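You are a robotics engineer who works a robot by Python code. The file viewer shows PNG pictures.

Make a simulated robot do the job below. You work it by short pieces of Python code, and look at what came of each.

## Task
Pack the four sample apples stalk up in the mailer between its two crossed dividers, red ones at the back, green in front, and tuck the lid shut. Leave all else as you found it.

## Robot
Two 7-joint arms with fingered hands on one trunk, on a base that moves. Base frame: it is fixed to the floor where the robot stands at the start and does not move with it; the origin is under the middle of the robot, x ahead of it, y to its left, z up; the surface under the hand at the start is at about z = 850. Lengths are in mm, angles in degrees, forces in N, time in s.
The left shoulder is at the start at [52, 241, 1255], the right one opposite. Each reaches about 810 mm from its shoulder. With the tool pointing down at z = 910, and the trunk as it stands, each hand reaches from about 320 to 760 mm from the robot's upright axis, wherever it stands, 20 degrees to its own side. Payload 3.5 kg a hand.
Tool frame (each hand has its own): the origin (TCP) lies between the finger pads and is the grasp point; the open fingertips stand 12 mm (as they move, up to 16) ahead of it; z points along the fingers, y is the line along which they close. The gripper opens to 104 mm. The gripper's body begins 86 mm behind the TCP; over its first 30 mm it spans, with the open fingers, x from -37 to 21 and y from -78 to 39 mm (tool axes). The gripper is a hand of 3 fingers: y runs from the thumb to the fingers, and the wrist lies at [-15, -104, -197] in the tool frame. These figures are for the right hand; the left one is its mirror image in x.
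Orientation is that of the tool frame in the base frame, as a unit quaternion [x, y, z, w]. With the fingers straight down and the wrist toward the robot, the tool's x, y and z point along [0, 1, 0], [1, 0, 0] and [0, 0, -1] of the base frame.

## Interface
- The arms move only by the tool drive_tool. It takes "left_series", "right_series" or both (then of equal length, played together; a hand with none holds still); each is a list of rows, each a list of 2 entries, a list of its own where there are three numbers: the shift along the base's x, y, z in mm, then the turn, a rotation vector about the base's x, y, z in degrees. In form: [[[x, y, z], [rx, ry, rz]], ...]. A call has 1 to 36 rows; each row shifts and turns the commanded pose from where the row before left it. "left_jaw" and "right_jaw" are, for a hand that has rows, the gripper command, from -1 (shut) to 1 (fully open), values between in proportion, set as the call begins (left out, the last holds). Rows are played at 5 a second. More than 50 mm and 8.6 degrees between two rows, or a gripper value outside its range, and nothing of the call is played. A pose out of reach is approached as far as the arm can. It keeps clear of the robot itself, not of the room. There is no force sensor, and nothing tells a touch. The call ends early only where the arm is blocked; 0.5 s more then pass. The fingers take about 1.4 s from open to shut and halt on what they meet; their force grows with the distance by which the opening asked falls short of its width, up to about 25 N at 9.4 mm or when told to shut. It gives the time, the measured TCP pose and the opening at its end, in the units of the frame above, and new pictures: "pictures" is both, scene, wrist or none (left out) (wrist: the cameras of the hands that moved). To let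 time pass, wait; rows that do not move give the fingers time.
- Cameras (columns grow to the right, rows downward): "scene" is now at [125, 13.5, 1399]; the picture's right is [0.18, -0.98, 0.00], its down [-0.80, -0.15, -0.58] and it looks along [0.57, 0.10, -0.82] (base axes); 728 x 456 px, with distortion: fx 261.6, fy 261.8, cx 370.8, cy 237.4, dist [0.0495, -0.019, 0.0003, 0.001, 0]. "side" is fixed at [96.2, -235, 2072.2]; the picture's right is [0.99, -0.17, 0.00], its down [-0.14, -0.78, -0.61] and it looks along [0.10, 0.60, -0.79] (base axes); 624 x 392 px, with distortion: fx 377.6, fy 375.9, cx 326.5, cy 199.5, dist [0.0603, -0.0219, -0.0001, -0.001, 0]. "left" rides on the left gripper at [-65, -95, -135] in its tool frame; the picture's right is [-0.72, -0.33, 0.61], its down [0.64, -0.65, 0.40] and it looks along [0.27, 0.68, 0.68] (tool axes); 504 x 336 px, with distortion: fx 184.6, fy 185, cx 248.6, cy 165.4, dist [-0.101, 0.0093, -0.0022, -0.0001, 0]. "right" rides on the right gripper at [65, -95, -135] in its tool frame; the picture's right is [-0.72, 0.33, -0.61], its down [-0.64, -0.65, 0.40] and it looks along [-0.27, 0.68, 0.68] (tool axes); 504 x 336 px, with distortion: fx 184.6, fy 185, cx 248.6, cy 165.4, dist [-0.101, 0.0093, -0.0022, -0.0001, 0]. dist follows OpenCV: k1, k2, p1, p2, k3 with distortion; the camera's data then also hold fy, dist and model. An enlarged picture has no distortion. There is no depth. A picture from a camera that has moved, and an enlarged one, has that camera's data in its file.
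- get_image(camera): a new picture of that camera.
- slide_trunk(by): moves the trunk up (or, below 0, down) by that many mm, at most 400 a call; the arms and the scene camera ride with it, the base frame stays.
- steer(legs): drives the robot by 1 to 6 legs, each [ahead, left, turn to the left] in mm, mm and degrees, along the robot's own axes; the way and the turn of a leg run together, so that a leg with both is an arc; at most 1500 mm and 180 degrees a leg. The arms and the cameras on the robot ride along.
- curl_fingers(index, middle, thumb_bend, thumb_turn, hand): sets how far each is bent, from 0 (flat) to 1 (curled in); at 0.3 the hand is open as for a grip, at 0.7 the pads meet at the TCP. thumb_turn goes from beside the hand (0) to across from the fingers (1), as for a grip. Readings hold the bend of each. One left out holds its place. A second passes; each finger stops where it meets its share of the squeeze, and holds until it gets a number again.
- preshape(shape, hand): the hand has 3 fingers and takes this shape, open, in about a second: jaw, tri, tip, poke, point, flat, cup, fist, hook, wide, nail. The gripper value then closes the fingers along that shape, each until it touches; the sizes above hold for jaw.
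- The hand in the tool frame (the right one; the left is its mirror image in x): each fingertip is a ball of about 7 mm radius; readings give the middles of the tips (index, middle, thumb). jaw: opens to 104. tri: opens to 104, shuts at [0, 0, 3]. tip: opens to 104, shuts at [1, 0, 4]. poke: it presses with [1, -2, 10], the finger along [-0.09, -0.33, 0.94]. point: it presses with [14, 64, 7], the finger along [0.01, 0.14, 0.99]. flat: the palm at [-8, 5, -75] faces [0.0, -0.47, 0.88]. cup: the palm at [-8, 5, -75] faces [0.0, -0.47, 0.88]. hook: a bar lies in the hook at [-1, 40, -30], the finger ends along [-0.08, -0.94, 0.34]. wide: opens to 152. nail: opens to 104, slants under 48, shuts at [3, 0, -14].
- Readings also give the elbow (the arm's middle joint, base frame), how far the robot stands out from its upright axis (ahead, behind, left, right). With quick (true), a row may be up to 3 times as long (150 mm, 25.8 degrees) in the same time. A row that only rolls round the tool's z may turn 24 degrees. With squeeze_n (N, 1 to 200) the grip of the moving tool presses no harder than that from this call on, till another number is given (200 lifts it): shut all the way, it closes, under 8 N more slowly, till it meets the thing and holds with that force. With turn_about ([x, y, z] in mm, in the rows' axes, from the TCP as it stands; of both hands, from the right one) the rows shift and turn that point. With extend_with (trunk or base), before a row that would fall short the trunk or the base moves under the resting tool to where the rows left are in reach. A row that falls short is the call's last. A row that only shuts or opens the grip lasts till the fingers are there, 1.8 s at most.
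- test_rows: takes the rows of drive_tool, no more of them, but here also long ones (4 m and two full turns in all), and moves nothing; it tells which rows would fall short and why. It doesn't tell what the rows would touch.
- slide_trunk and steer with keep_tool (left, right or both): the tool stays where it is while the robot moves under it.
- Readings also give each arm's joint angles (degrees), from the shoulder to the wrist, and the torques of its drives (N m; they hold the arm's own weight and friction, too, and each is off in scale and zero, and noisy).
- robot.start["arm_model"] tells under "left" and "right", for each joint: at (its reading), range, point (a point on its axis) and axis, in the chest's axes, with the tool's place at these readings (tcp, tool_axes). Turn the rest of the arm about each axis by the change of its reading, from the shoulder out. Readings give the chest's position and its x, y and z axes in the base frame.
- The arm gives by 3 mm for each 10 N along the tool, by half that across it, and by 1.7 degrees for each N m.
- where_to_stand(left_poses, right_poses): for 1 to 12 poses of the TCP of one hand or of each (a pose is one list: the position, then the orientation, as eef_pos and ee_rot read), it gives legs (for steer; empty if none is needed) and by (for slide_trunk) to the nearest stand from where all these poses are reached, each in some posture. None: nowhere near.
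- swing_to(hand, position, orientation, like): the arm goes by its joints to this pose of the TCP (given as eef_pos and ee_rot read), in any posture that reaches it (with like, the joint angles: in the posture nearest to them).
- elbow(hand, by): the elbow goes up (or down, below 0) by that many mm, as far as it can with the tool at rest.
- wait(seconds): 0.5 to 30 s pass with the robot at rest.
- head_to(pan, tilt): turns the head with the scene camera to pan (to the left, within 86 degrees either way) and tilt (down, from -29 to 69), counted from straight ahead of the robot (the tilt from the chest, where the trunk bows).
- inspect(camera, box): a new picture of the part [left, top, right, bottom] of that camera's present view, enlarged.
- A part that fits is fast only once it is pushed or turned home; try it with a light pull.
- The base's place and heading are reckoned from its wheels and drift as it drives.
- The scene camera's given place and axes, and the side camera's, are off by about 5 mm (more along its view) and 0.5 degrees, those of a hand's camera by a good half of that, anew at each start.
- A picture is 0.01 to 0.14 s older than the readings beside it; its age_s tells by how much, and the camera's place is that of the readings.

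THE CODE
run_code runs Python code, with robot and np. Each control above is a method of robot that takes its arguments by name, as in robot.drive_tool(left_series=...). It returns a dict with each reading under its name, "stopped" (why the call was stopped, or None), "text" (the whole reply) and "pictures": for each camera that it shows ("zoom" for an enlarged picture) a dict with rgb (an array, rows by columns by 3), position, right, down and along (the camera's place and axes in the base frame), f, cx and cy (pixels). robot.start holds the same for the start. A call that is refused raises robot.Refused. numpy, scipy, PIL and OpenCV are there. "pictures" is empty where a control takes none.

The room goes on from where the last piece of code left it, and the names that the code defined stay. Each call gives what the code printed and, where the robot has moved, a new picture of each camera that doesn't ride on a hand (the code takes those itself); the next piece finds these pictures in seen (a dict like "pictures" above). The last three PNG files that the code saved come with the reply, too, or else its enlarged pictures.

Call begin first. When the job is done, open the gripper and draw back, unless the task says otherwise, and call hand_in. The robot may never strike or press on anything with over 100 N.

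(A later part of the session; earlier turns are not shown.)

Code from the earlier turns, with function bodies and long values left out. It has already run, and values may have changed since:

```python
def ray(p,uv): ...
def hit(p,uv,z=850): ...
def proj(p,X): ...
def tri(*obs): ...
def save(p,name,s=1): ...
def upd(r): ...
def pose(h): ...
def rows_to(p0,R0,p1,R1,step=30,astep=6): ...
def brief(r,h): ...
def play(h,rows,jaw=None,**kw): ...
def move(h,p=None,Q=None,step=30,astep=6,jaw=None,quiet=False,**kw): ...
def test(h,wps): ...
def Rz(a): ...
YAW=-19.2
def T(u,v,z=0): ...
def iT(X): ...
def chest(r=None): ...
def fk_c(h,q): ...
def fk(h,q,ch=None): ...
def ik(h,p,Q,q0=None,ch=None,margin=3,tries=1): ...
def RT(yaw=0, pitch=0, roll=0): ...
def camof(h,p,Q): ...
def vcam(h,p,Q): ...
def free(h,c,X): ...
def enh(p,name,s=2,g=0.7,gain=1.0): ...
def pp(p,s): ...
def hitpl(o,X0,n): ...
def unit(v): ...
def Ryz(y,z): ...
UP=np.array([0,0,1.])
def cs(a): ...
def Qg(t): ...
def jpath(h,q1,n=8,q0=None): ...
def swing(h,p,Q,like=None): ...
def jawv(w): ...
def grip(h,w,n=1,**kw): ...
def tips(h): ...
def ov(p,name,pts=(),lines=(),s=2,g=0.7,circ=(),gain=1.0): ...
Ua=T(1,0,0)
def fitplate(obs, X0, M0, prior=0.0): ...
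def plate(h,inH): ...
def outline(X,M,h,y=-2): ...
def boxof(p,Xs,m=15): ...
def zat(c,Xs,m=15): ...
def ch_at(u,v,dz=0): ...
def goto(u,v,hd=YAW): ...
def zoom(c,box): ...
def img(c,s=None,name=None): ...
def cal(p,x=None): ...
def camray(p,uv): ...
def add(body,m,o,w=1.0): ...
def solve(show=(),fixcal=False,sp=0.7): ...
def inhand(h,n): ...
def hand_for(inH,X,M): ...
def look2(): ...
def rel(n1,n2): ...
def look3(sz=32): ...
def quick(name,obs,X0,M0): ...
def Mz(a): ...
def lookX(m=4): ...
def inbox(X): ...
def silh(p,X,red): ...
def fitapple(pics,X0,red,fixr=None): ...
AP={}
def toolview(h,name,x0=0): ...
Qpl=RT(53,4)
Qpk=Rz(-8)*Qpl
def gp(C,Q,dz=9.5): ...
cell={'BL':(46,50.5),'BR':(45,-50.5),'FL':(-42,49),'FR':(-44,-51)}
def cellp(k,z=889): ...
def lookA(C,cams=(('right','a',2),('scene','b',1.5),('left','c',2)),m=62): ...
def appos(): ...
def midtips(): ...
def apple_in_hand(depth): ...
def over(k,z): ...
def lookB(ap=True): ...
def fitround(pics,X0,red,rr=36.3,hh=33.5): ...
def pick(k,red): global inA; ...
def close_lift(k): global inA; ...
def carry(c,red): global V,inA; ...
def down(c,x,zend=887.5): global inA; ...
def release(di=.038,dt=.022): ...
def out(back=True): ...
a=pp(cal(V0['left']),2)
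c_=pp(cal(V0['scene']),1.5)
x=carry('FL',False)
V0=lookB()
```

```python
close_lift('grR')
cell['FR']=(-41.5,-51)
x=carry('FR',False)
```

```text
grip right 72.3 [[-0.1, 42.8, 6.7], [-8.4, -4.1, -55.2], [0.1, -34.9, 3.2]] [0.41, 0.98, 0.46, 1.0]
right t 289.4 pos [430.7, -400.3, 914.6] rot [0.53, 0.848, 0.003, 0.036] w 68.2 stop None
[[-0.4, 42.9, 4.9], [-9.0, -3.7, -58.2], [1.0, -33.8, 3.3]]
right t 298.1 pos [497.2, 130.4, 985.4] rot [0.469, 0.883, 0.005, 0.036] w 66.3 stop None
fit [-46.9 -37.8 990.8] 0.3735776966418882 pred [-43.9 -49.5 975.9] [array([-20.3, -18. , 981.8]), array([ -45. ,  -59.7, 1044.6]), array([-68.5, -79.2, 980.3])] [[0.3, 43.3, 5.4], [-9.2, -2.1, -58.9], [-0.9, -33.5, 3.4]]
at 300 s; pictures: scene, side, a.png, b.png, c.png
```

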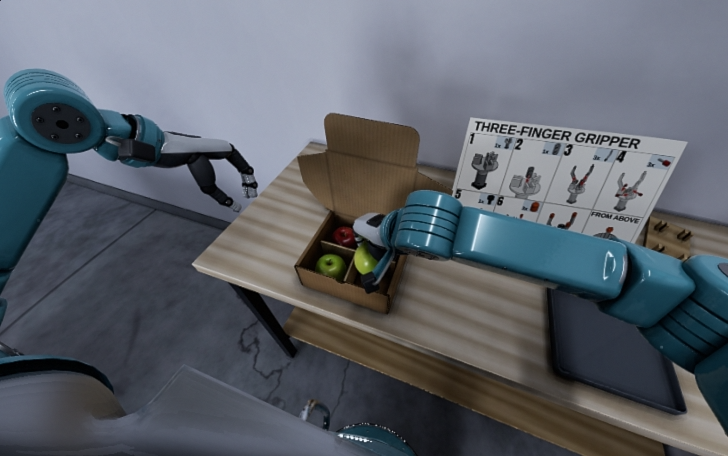

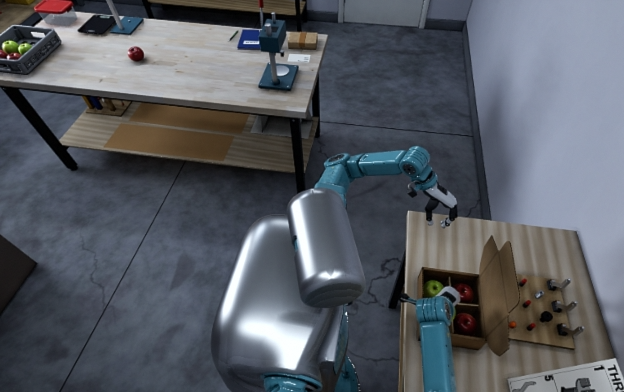

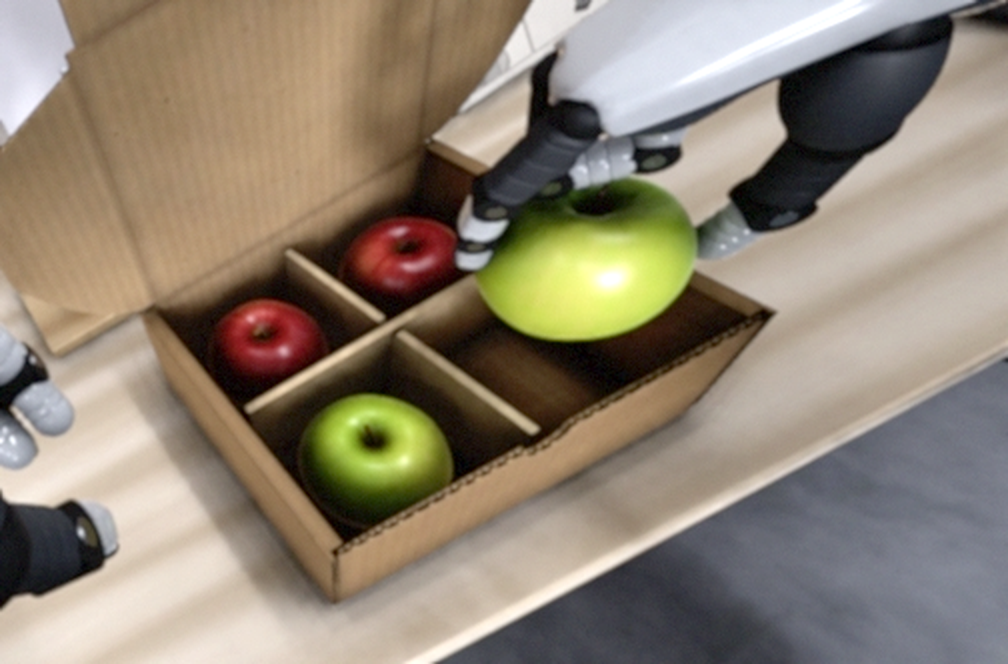

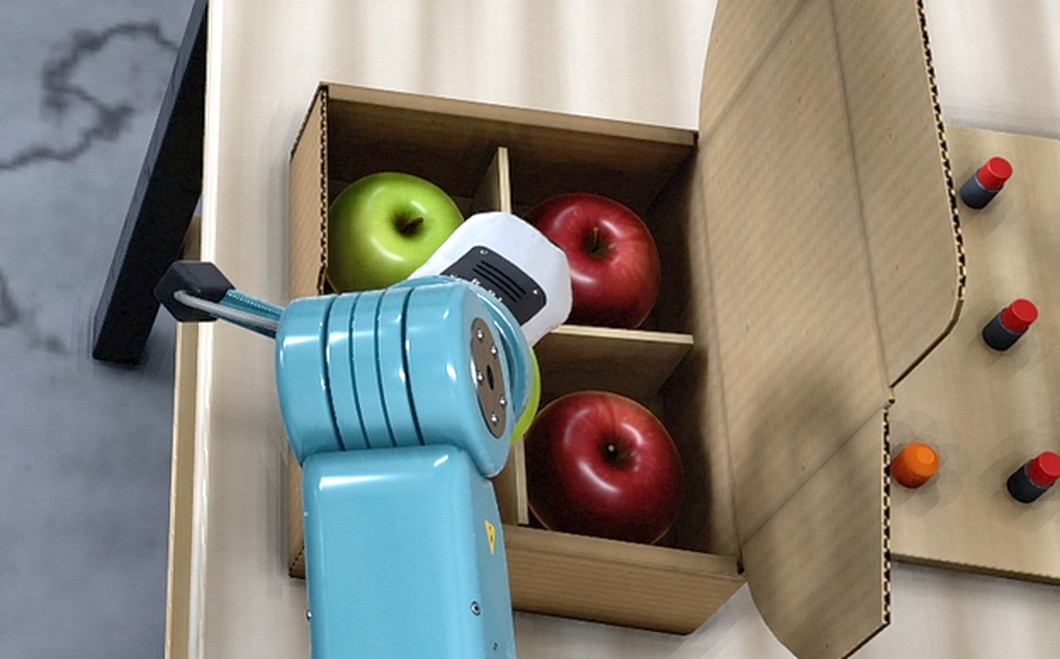

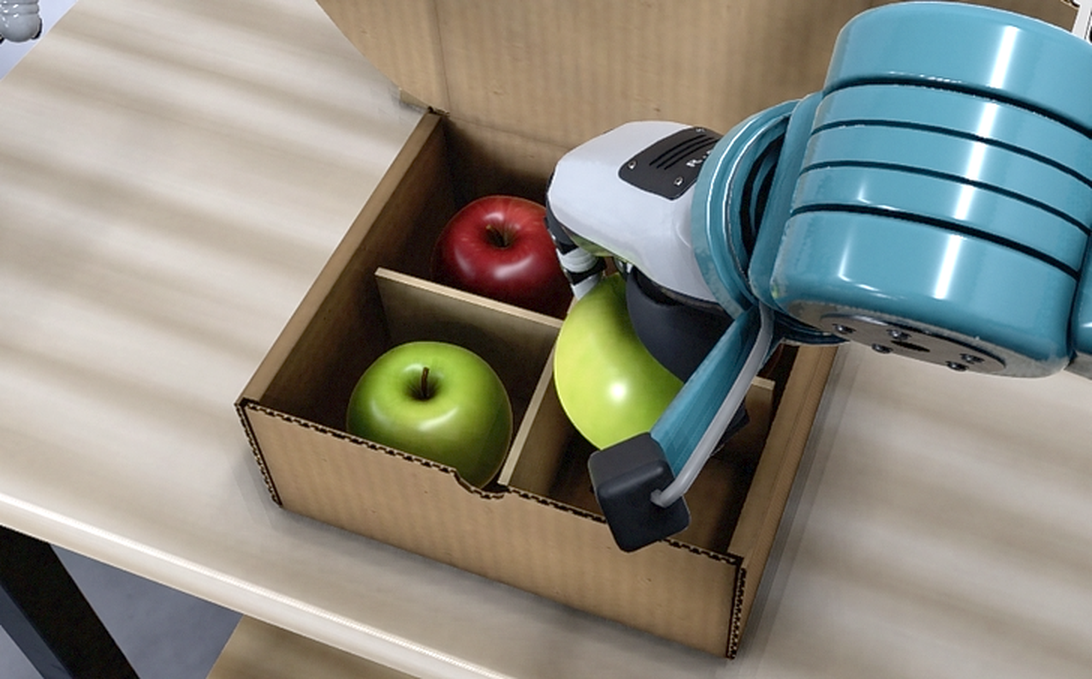

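```python
cell['FR']=(-42,-51.5)
down('FR',appos()-3*UP)
release(.034,.024)
V=lookB()
```

```text
right t 302.6 pos [498.7, 127.5, 917.5] rot [0.472, 0.881, 0.004, 0.036] w 65.7 stop None
[-41.6 -51.8 905. ] [array([-17.7, -22.2, 913.7]), array([-42.6, -61.9, 976.7]), array([-64.4, -82. , 912.9])]
right t 304.1 pos [501.5, 126.6, 899.9] rot [0.473, 0.88, 0.009, 0.035] w 65.7 stop None
[[-0.7, 41.9, 5.6], [-9.2, -2.1, -58.9], [-0.6, -33.9, 3.3]] [0.42, 1.0, 0.5, 1.0] [-38.6 -51.6 887.4] [array([-14.7, -22.2, 896.4]), array([-39.7, -62.5, 959. ]), array([-61.5, -81.9, 895. ])]
[[-0.3, 47.8, 3.7], [-9.2, -2.1, -58.9], [-2.5, -41.9, 1.5]] [0.38, 1.0, 0.44, 1.0] 75.4 [array([-14. , -16.8, 899.3]), array([-42.1, -61.9, 959.9]), array([-67.6, -88.8, 897.5])]
at 305 s; pictures: scene, side, a.png, b.png, c.png
```

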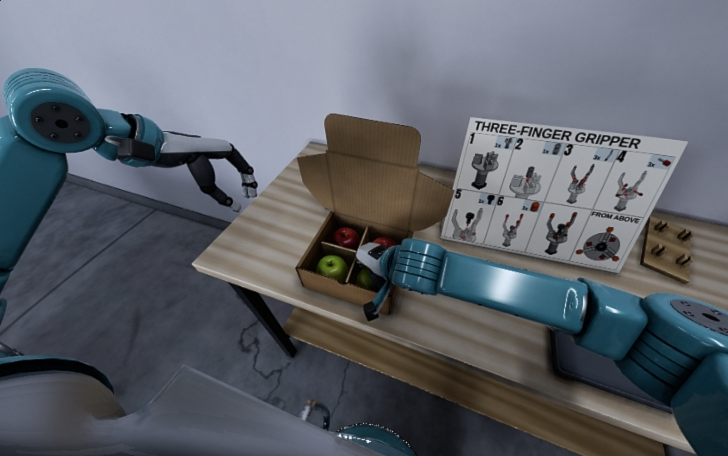

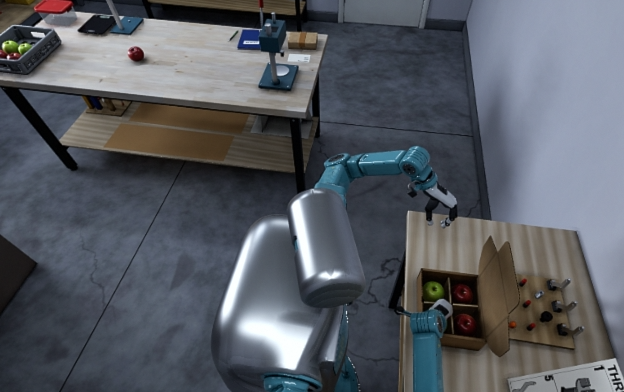

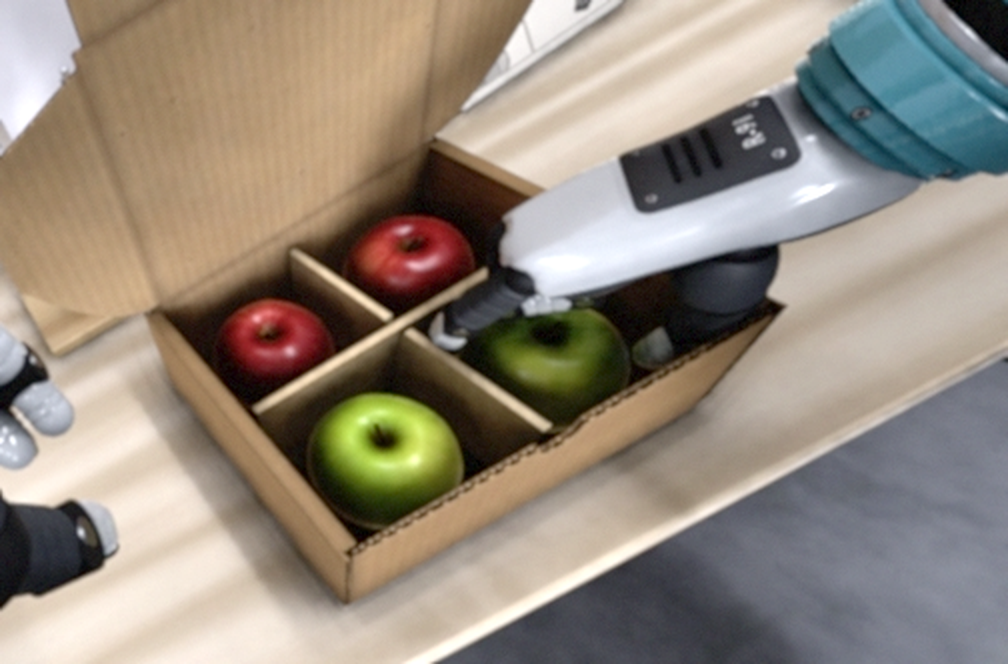

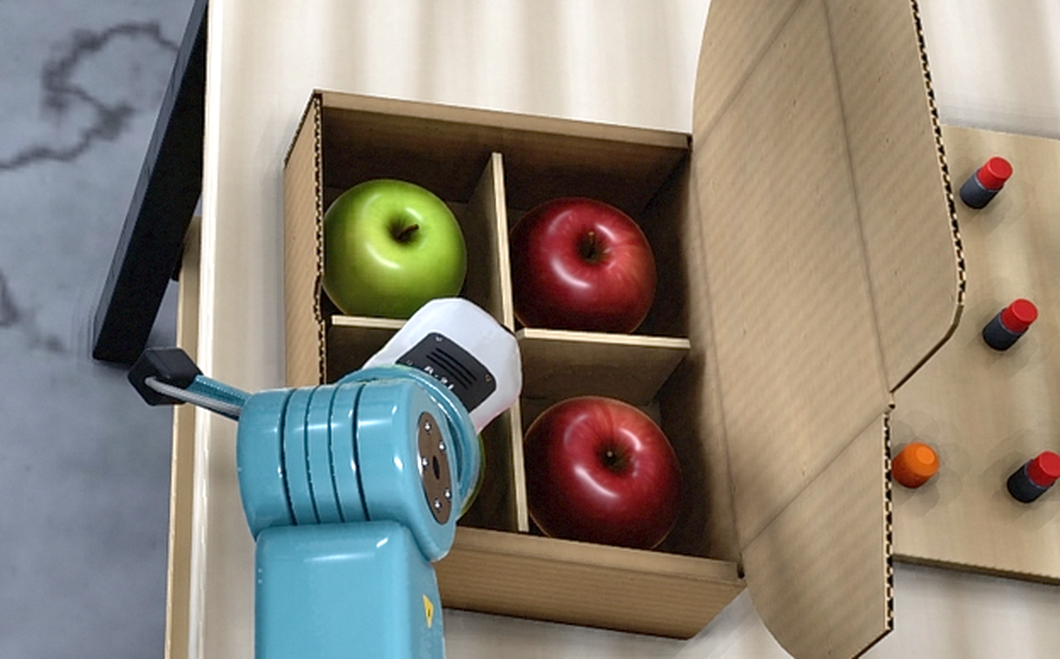

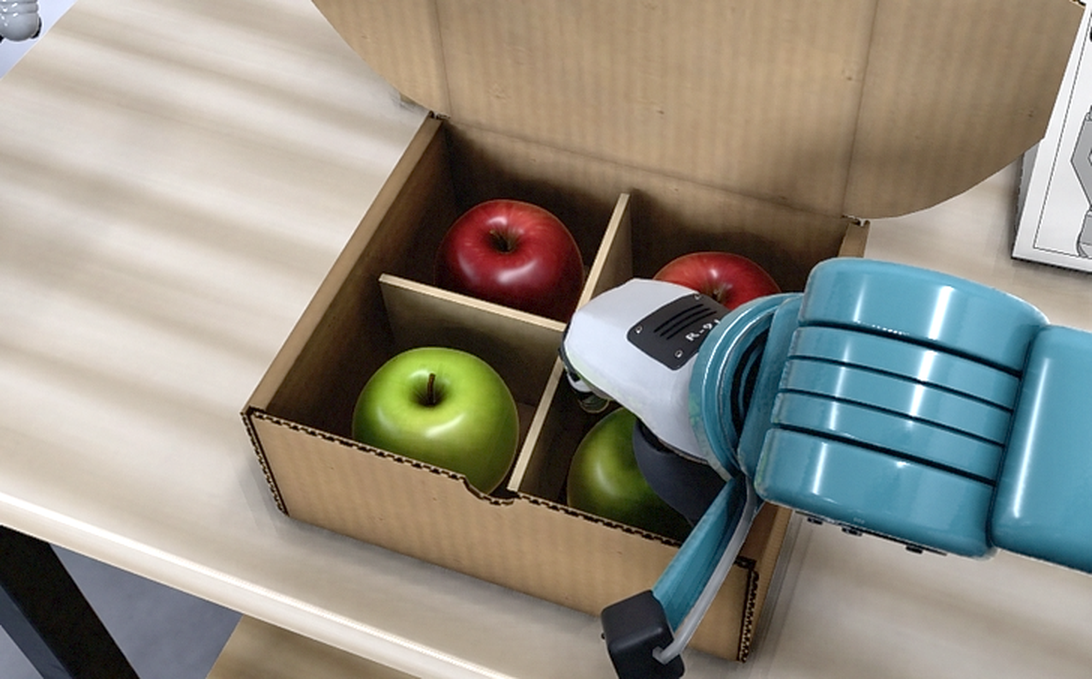

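```python
r=play('right',[[(T(.4,.6,3)).tolist(),[0,0,0]]]*3)
out(False)
r=move('right',T(400,150,1030),Qpl,step=30)
r=move('right',T(400,50,1050),RT(20),step=30)
cube=[T(a,b,c) for a in(380,570) for b in(225,450) for c in(850,935)]
VB={c:zat(c,cube,2) for c in('scene','left','side')}
for c,n,s in(('left','a',2),('side','b',2),('scene','c',2)): enh(VB[c],n,s)
```

```text
right t 309.3 pos [500.8, 128.1, 986.2] rot [0.472, 0.881, 0.01, 0.034] w 76.7 stop None
right t 310.7 pos [425.6, 9.5, 1029.6] rot [0.468, 0.883, 0.007, 0.035] w 76.7 stop None
right t 312.5 pos [396.0, -83.6, 1047.6] rot [0.705, 0.709, -0.004, -0.002] w 76.7 stop None
at 312 s; pictures: scene, side, a.png, b.png, c.png
```

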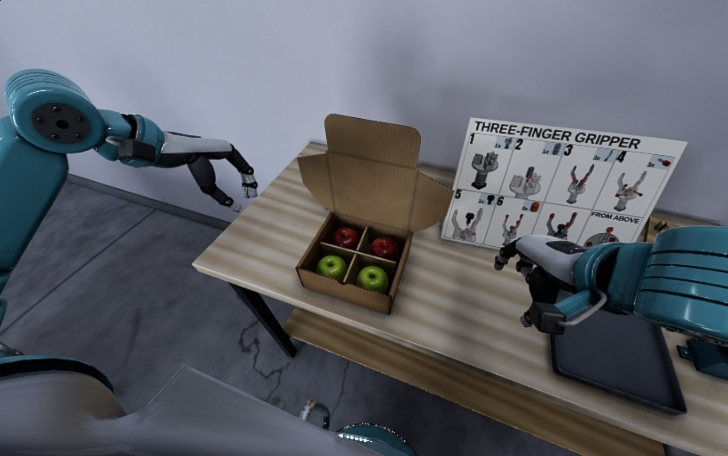

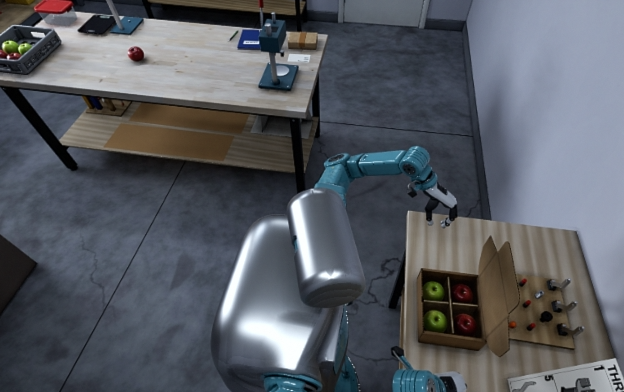

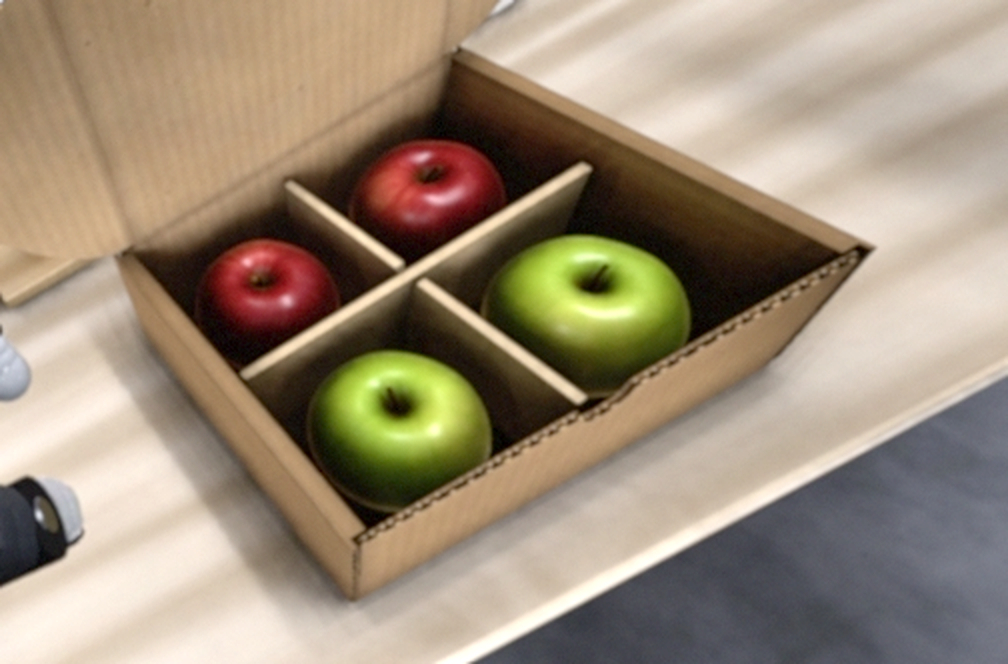

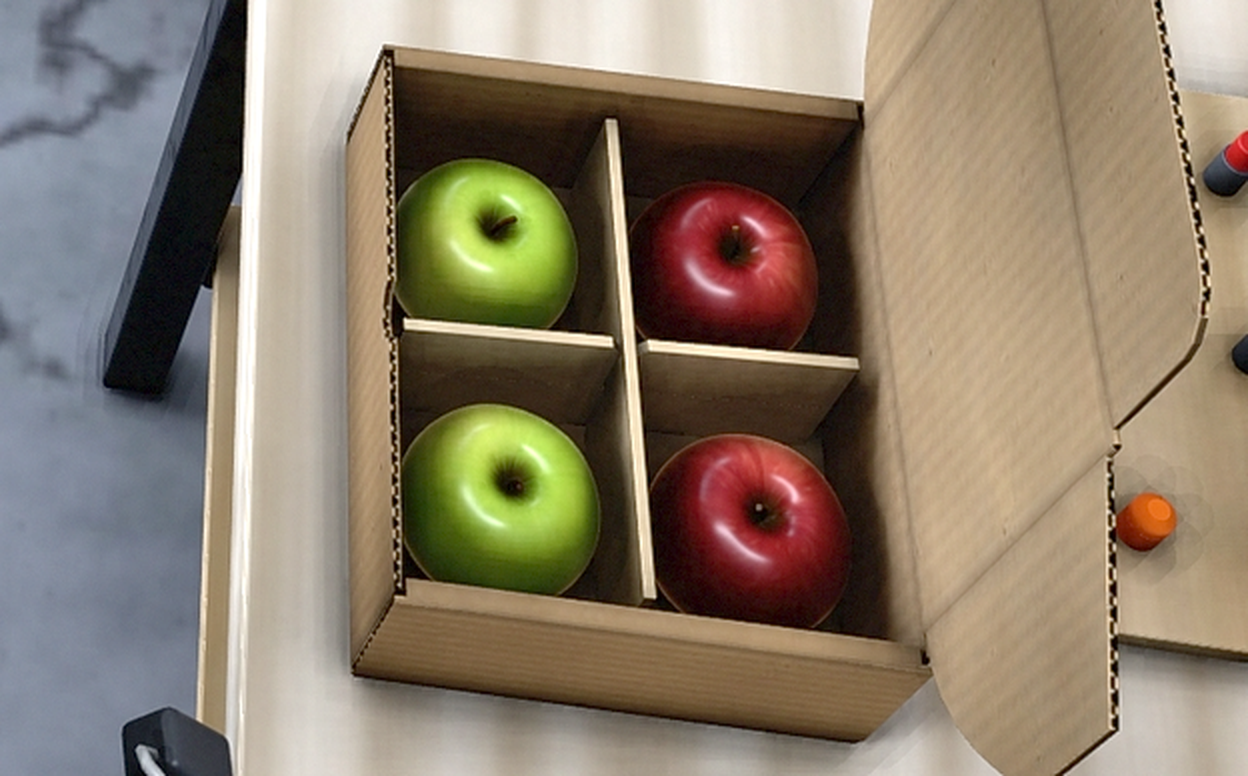

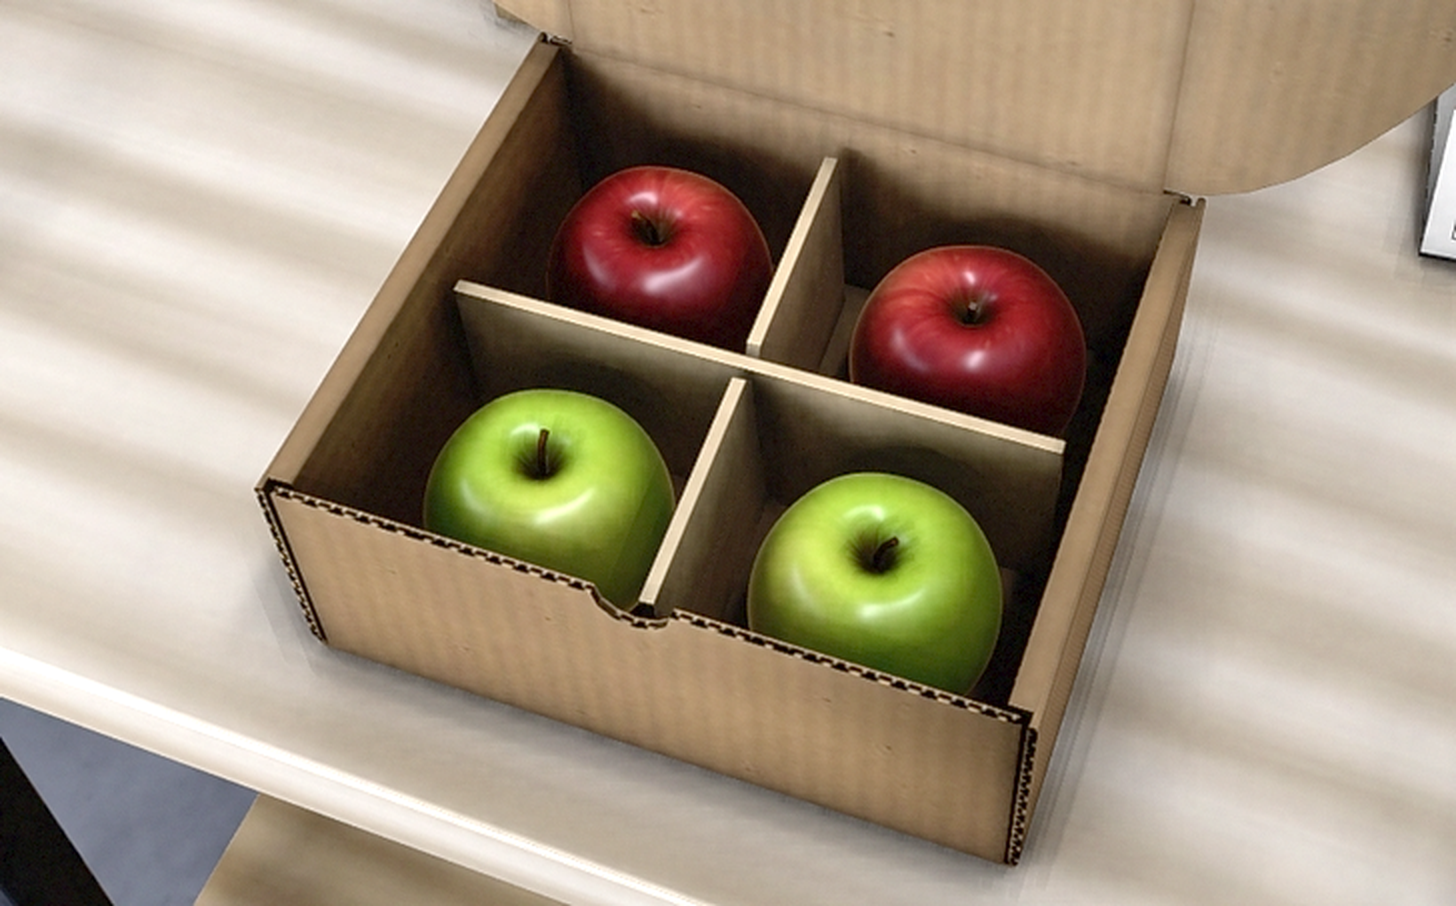

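```python
r=move('right',T(400,-60,1090),RT(0),step=30)
r=goto(10,335)
r=upd(robot.head_to(pan=0,tilt=45))
print(iT(pose('right')[0]),iT(pose('left')[0]))
cube=[T(a,b,c) for a in(375,570) for b in(225,450) for c in(850,935)]
VB={c:zat(c,cube,2) for c in('scene','left','right')}
for c,n,s in(('left','a',2),('right','b',2),('scene','c',2)): enh(VB[c],n,s)
```

```text
right t 313.4 pos [375.9, -146.1, 1074.2] rot [0.769, 0.639, -0.002, -0.003] w 76.7 stop None
base [  8.9 338.8   0. ] -19.3 None
[ 395.2  166.9 1073.2] [ 391.2  702.6 1089.9]
at 317 s; pictures: scene, side, a.png, b.png, c.png
```

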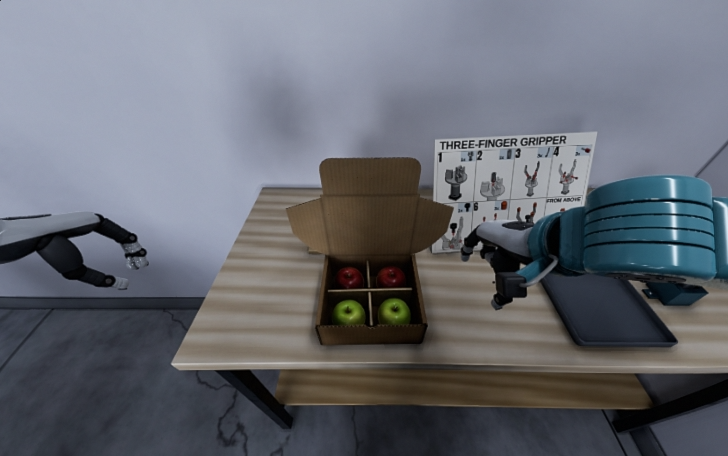

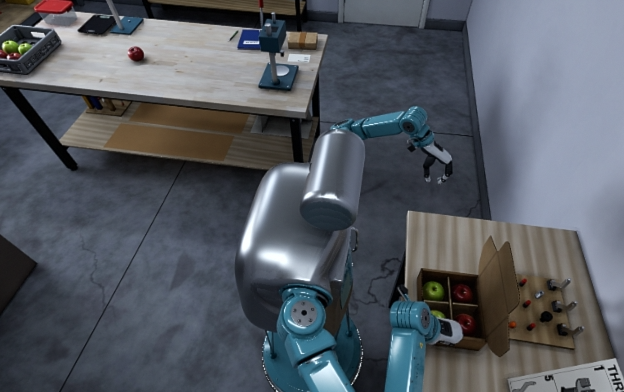

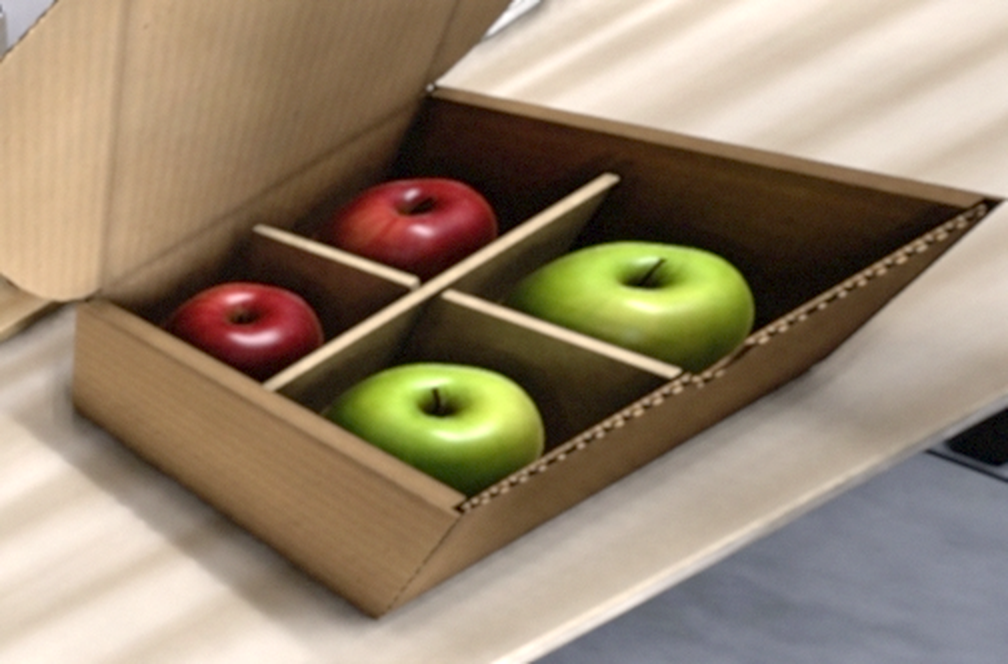

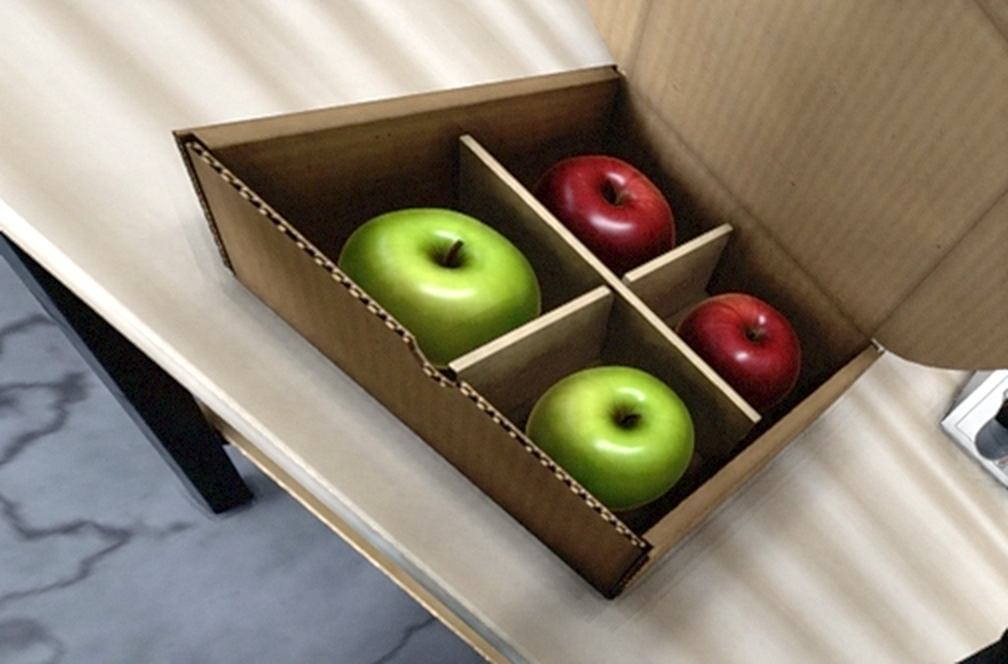

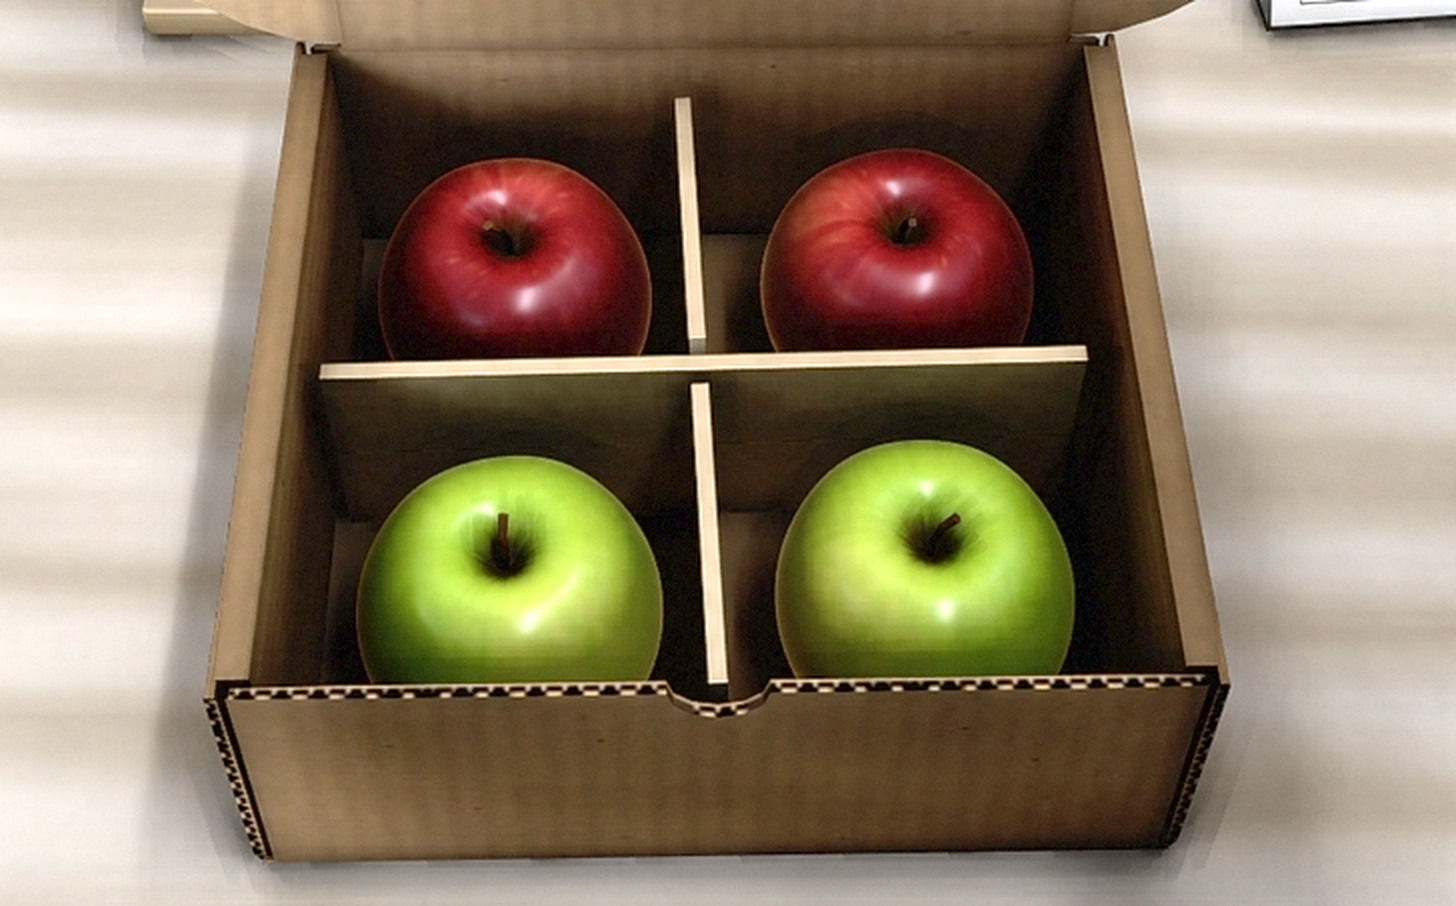

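```python
a=pp(cal(VB['left']),2);b=pp(cal(VB['right']),2);c_=pp(cal(VB['scene']),2)
pts=dict(FLo=[c_(205,699),b(172,132),a(449,514)],FRo=[c_(1229,684),a(1007,201)],BLo=[c_(297,43),b(617,65)],BRo=[c_(1114,35),a(435,86)],
D1L=[c_(320,372),b(463,139)],D1R=[c_(1087,353),b(757,418),a(615,177)],D2f=[c_(682,99),b(729,227),a(256,228)],D2n=[c_(718,682),b(452,368),a(682,373)])
Pb={}
for k,o in pts.items():
    Pb[k],e=tri(*o);print(k,iT(Pb[k]),e)
S={k:hit(*c_(*uv),937.5) for k,uv in dict(FLo=(205,699),FRo=(1229,684),BLo=(297,43),BRo=(1114,35),FLi=(250,684),FRi=(1187,673),BLi=(328,52),BRi=(1085,44),fin=(500,684),fin2=(900,679),hin=(700,45)).items()}
S.update({k:hit(*c_(*uv),924.8) for k,uv in dict(D1L=(320,372),D1R=(1087,353),D2f=(682,99),D2n=(718,682)).items()})
BOXC=np.mean([S[k] for k in('FLo','FRo','BLo','BRo')],0)*[1,1,0]
d=iT(S['FLo']+S['BLo']-S['FRo']-S['BRo']);d2=iT(S['BLo']+S['BRo']-S['FLo']-S['FRo'])
BOXA=(np.degrees(np.arctan2(-d[0],d[1]))+np.degrees(np.arctan2(d2[1],d2[0])))/2;print(iT(BOXC),BOXA,np.degrees(np.arctan2(-d[0],d[1])))
for k in S: print(k,inbox(S[k]))
lidc=[T(a,b,c) for a in(560,575) for b in(160,515) for c in(930,1195)]
VL={c:zat(c,lidc,2) for c in('scene','left','side')}
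for c,n,s in(('left','a',2),('side','b',2),('scene','c',2)): enh(VL[c],n,s)
```

```text
FLo [378.3 447.5 936.1] [2.8, 1.4, 1.5]
FRo [383.1 231.1 936. ] [1.4, 1.4]
BLo [563.7 453.6 932.5] [2.0, 2.0]
BRo [567.  235.8 934.7] [1.1, 1.1]
D1L [468.5 437.2 919.7] [1.3, 1.3]
D1R [473.7 251.8 925.5] [2.1, 1.7, 0.4]
D2f [553.1 350.6 923.4] [1.6, 1.0, 0.6]
D2n [387.7 339.3 926.1] [2.1, 2.0, 0.5]
[468.8 342.1   0. ] 1.596376999637076 1.6515363786592392
FLo [-91.3 107.9 937.5]
FRo [ -91.  -107.8  937.5]
BLo [ 91.1 107.9 937.5]
BRo [  91.2 -108.1  937.5]
FLi [-88.1  98.9 937.5]
FRi [-88.4 -99.3 937.5]
BLi [ 87.8  99.4 937.5]
BRi [  88.2 -100.   937.5]
fin [-88.8  46.2 937.5]
fin2 [-88.9 -38.3 937.5]
hin [ 89.1   1.7 937.5]
D1L [ -2.5  94.  924.8]
D1R [  0.4 -90.8 924.8]
D2f [ 81.2   6.5 924.8]
D2n [-82.7   0.  924.8]
at 317 s; pictures: a.png, b.png, c.png
```

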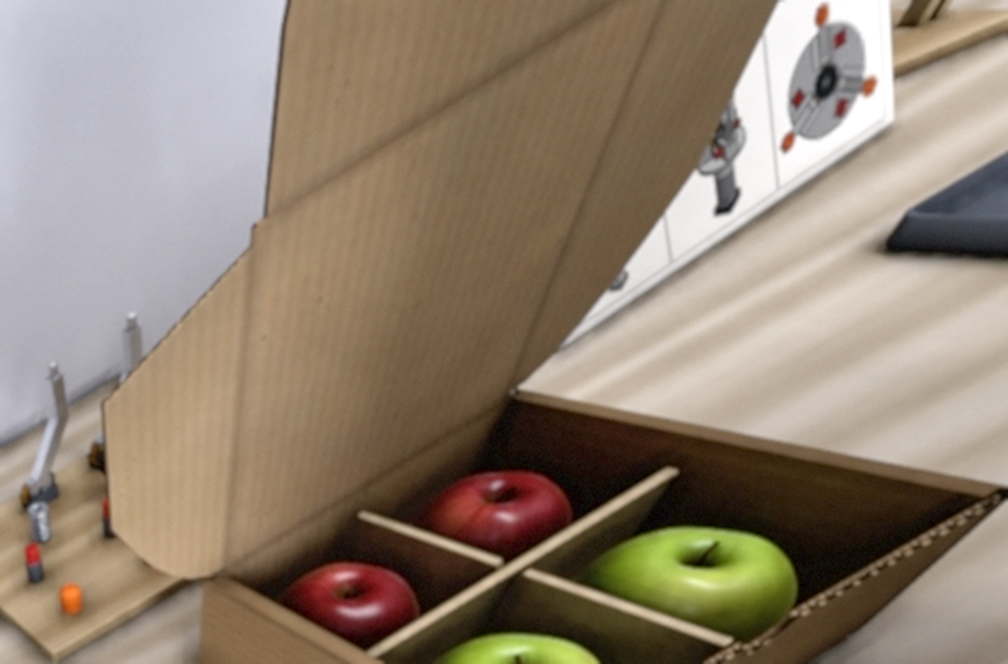

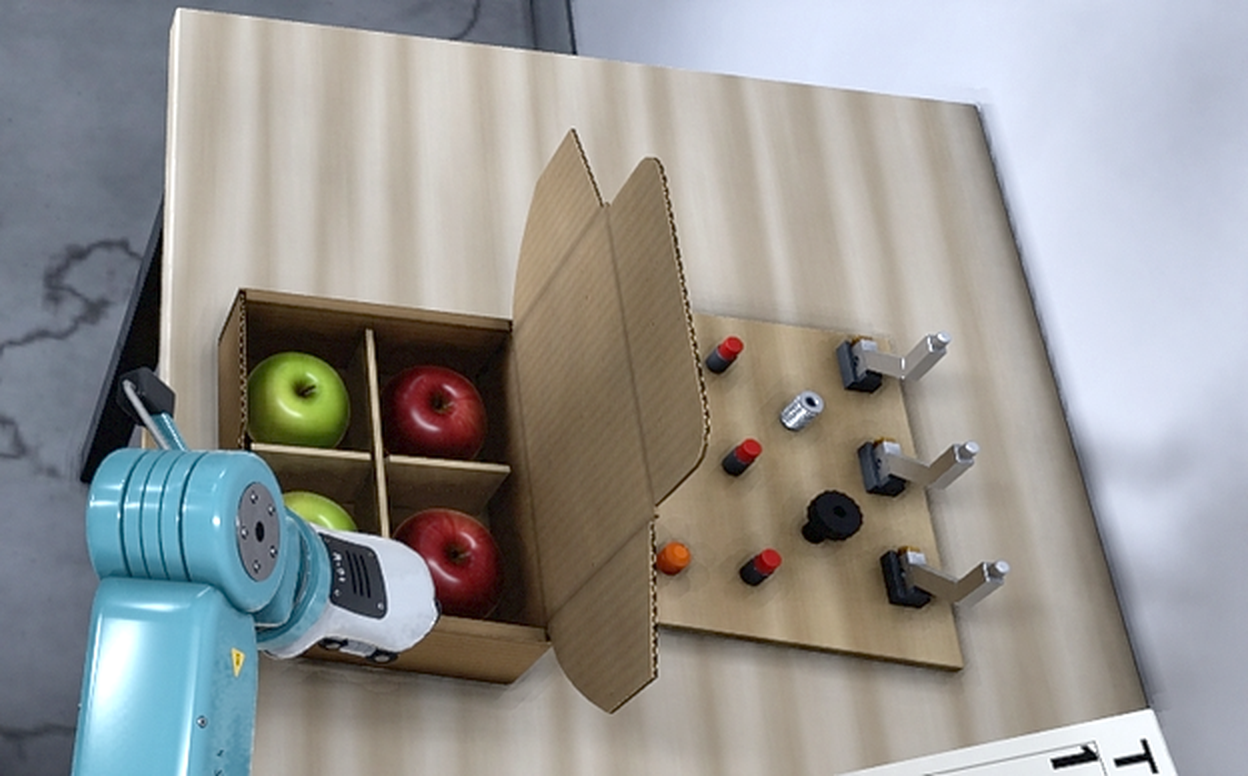

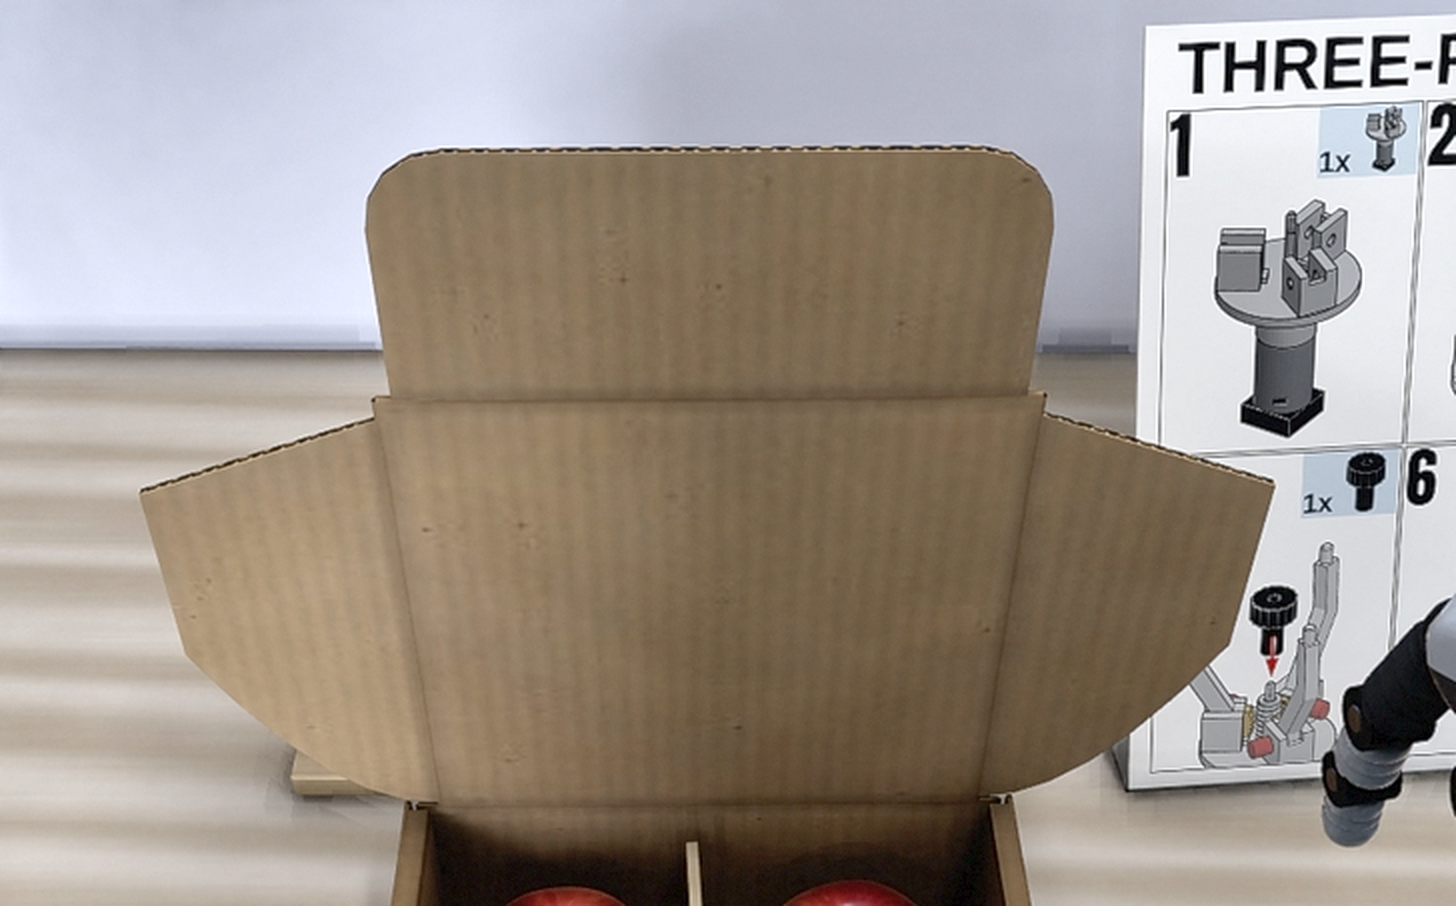

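```python
a=pp(cal(VL['left']),2);c_=pp(cal(VL['scene']),2)
for k,o in dict(WLt=[c_(140,493),a(105,403)],WLb=[c_(186,657),a(113,531)],LcL=[c_(373,400),a(255,227)]).items():
    X,e=tri(*o);print(k,inbox(X),e)
def B(u,v,z): return BOXC+Rz(YAW+BOXA).apply([u,v,z])
bu=Rz(YAW+BOXA).apply([1,0,0]);bv=Rz(YAW+BOXA).apply([0,1,0])
for k,uv in dict(WLt=(140,493),WLb=(186,657),w1=(240,708),w2=(300,750),w3=(360,783),w4=(415,798),cr0=(436,798),cr1=(383,415),LcL=(373,400),tL=(388,398),tLL=(366,225),tT=(700,152),WRt=(1273,485),WRb=(1231,645),LcR=(1046,395),crR=(982,790)).items():
    print(k,inbox(hitpl(c_(*uv),B(90,0,0),bu)))
```

```text
WLt [  90.2  170.  1080.4] [1.0, 1.0]
WLb [  90.3  170.2 1012.1] [0.9, 0.9]
LcL [  91.3   96.9 1112.5] [0.8, 0.8]
WLt [  90.   170.  1079.3]
WLb [  90.   170.3 1011.2]
w1 [ 90.  157.2 987.2]
w2 [ 90.  140.6 966.4]
w3 [ 90.  122.4 949.1]
w4 [ 90.  104.1 940.9]
cr0 [ 90.   96.7 940.8]
cr1 [  90.    94.4 1107.3]
LcL [  90.    96.5 1112.6]
tL [  90.    92.2 1113.2]
tLL [  90.    91.1 1168.6]
tT [  90.     3.3 1189.2]
WRt [  90.  -168.8 1079.5]
WRb [  90.  -170.3 1012.9]
LcR [  90.   -95.8 1113. ]
crR [ 90.  -96.6 942.4]
at 317 s; pictures: none, as the robot has not moved
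```

```python
r=upd(robot.preshape(shape='poke',hand='right'));print(r['right_fingertips'])
tipP=np.array(r['right_fingertips'][0])
Qp=RT(25,-12)
def tcp_for(tip,Q,t): return np.array(tip)-Q.apply(t)
pa=tcp_for(B(-17,19,960),Qp,tipP);pb=tcp_for(B(-17,19,916),Qp,tipP)
t=test('right',[(pa+60*UP,Qp),(pa,Qp),(pb,Qp)])
def lookC(nm='c'):
    cube=[B(a,b,c) for a in(-92,92) for b in(-110,110) for c in(880,940)]
    z=zat('scene',cube,1);ov(cal(z),nm,s=2,circ=[(tips('right')[0],7)]);return z
if 'every row is in reach' in t['text']:
    r=move('right',pa+60*UP,Qp,step=25)
    r=move('right',pa,Qp,step=15)
    r=move('right',pb+15*UP,Qp,step=8)
    print([inbox(t) for t in tips('right')])
    z=lookC()
    z2=zat('left',[B(a,b,c) for a in(-60,60) for b in(-60,60) for c in(900,980)],1);ov(cal(z2),'a',circ=[(t,7) for t in tips('right')])
```

```text
[[1.0, 4.8, 3.7], [-8.7, -3.0, -45.3], [13.5, 1.2, -36.6]]
every row is in reach
right fingertips at the last pose, as now bent (base frame): [[544.0, 193.0, 916.0], [547.0, 179.0, 965.0], [547.0, 200.0, 958.0]]
right t 320.6 pos [540.2, 190.8, 1025.1] rot [0.668, 0.737, -0.038, -0.095] w 0.0 stop None
right t 322.0 pos [538.5, 191.0, 964.1] rot [0.667, 0.738, -0.04, -0.099] w 0.0 stop None
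right t 323.1 pos [542.8, 189.9, 936.5] rot [0.666, 0.738, -0.044, -0.097] w 0.0 stop None
[array([-19.6,  17.9, 933.9]), array([ -8.4,   6.2, 981.4]), array([-15.3,  20.3, 977.2])]
at 323 s; pictures: scene, side, c.png, a.png
```

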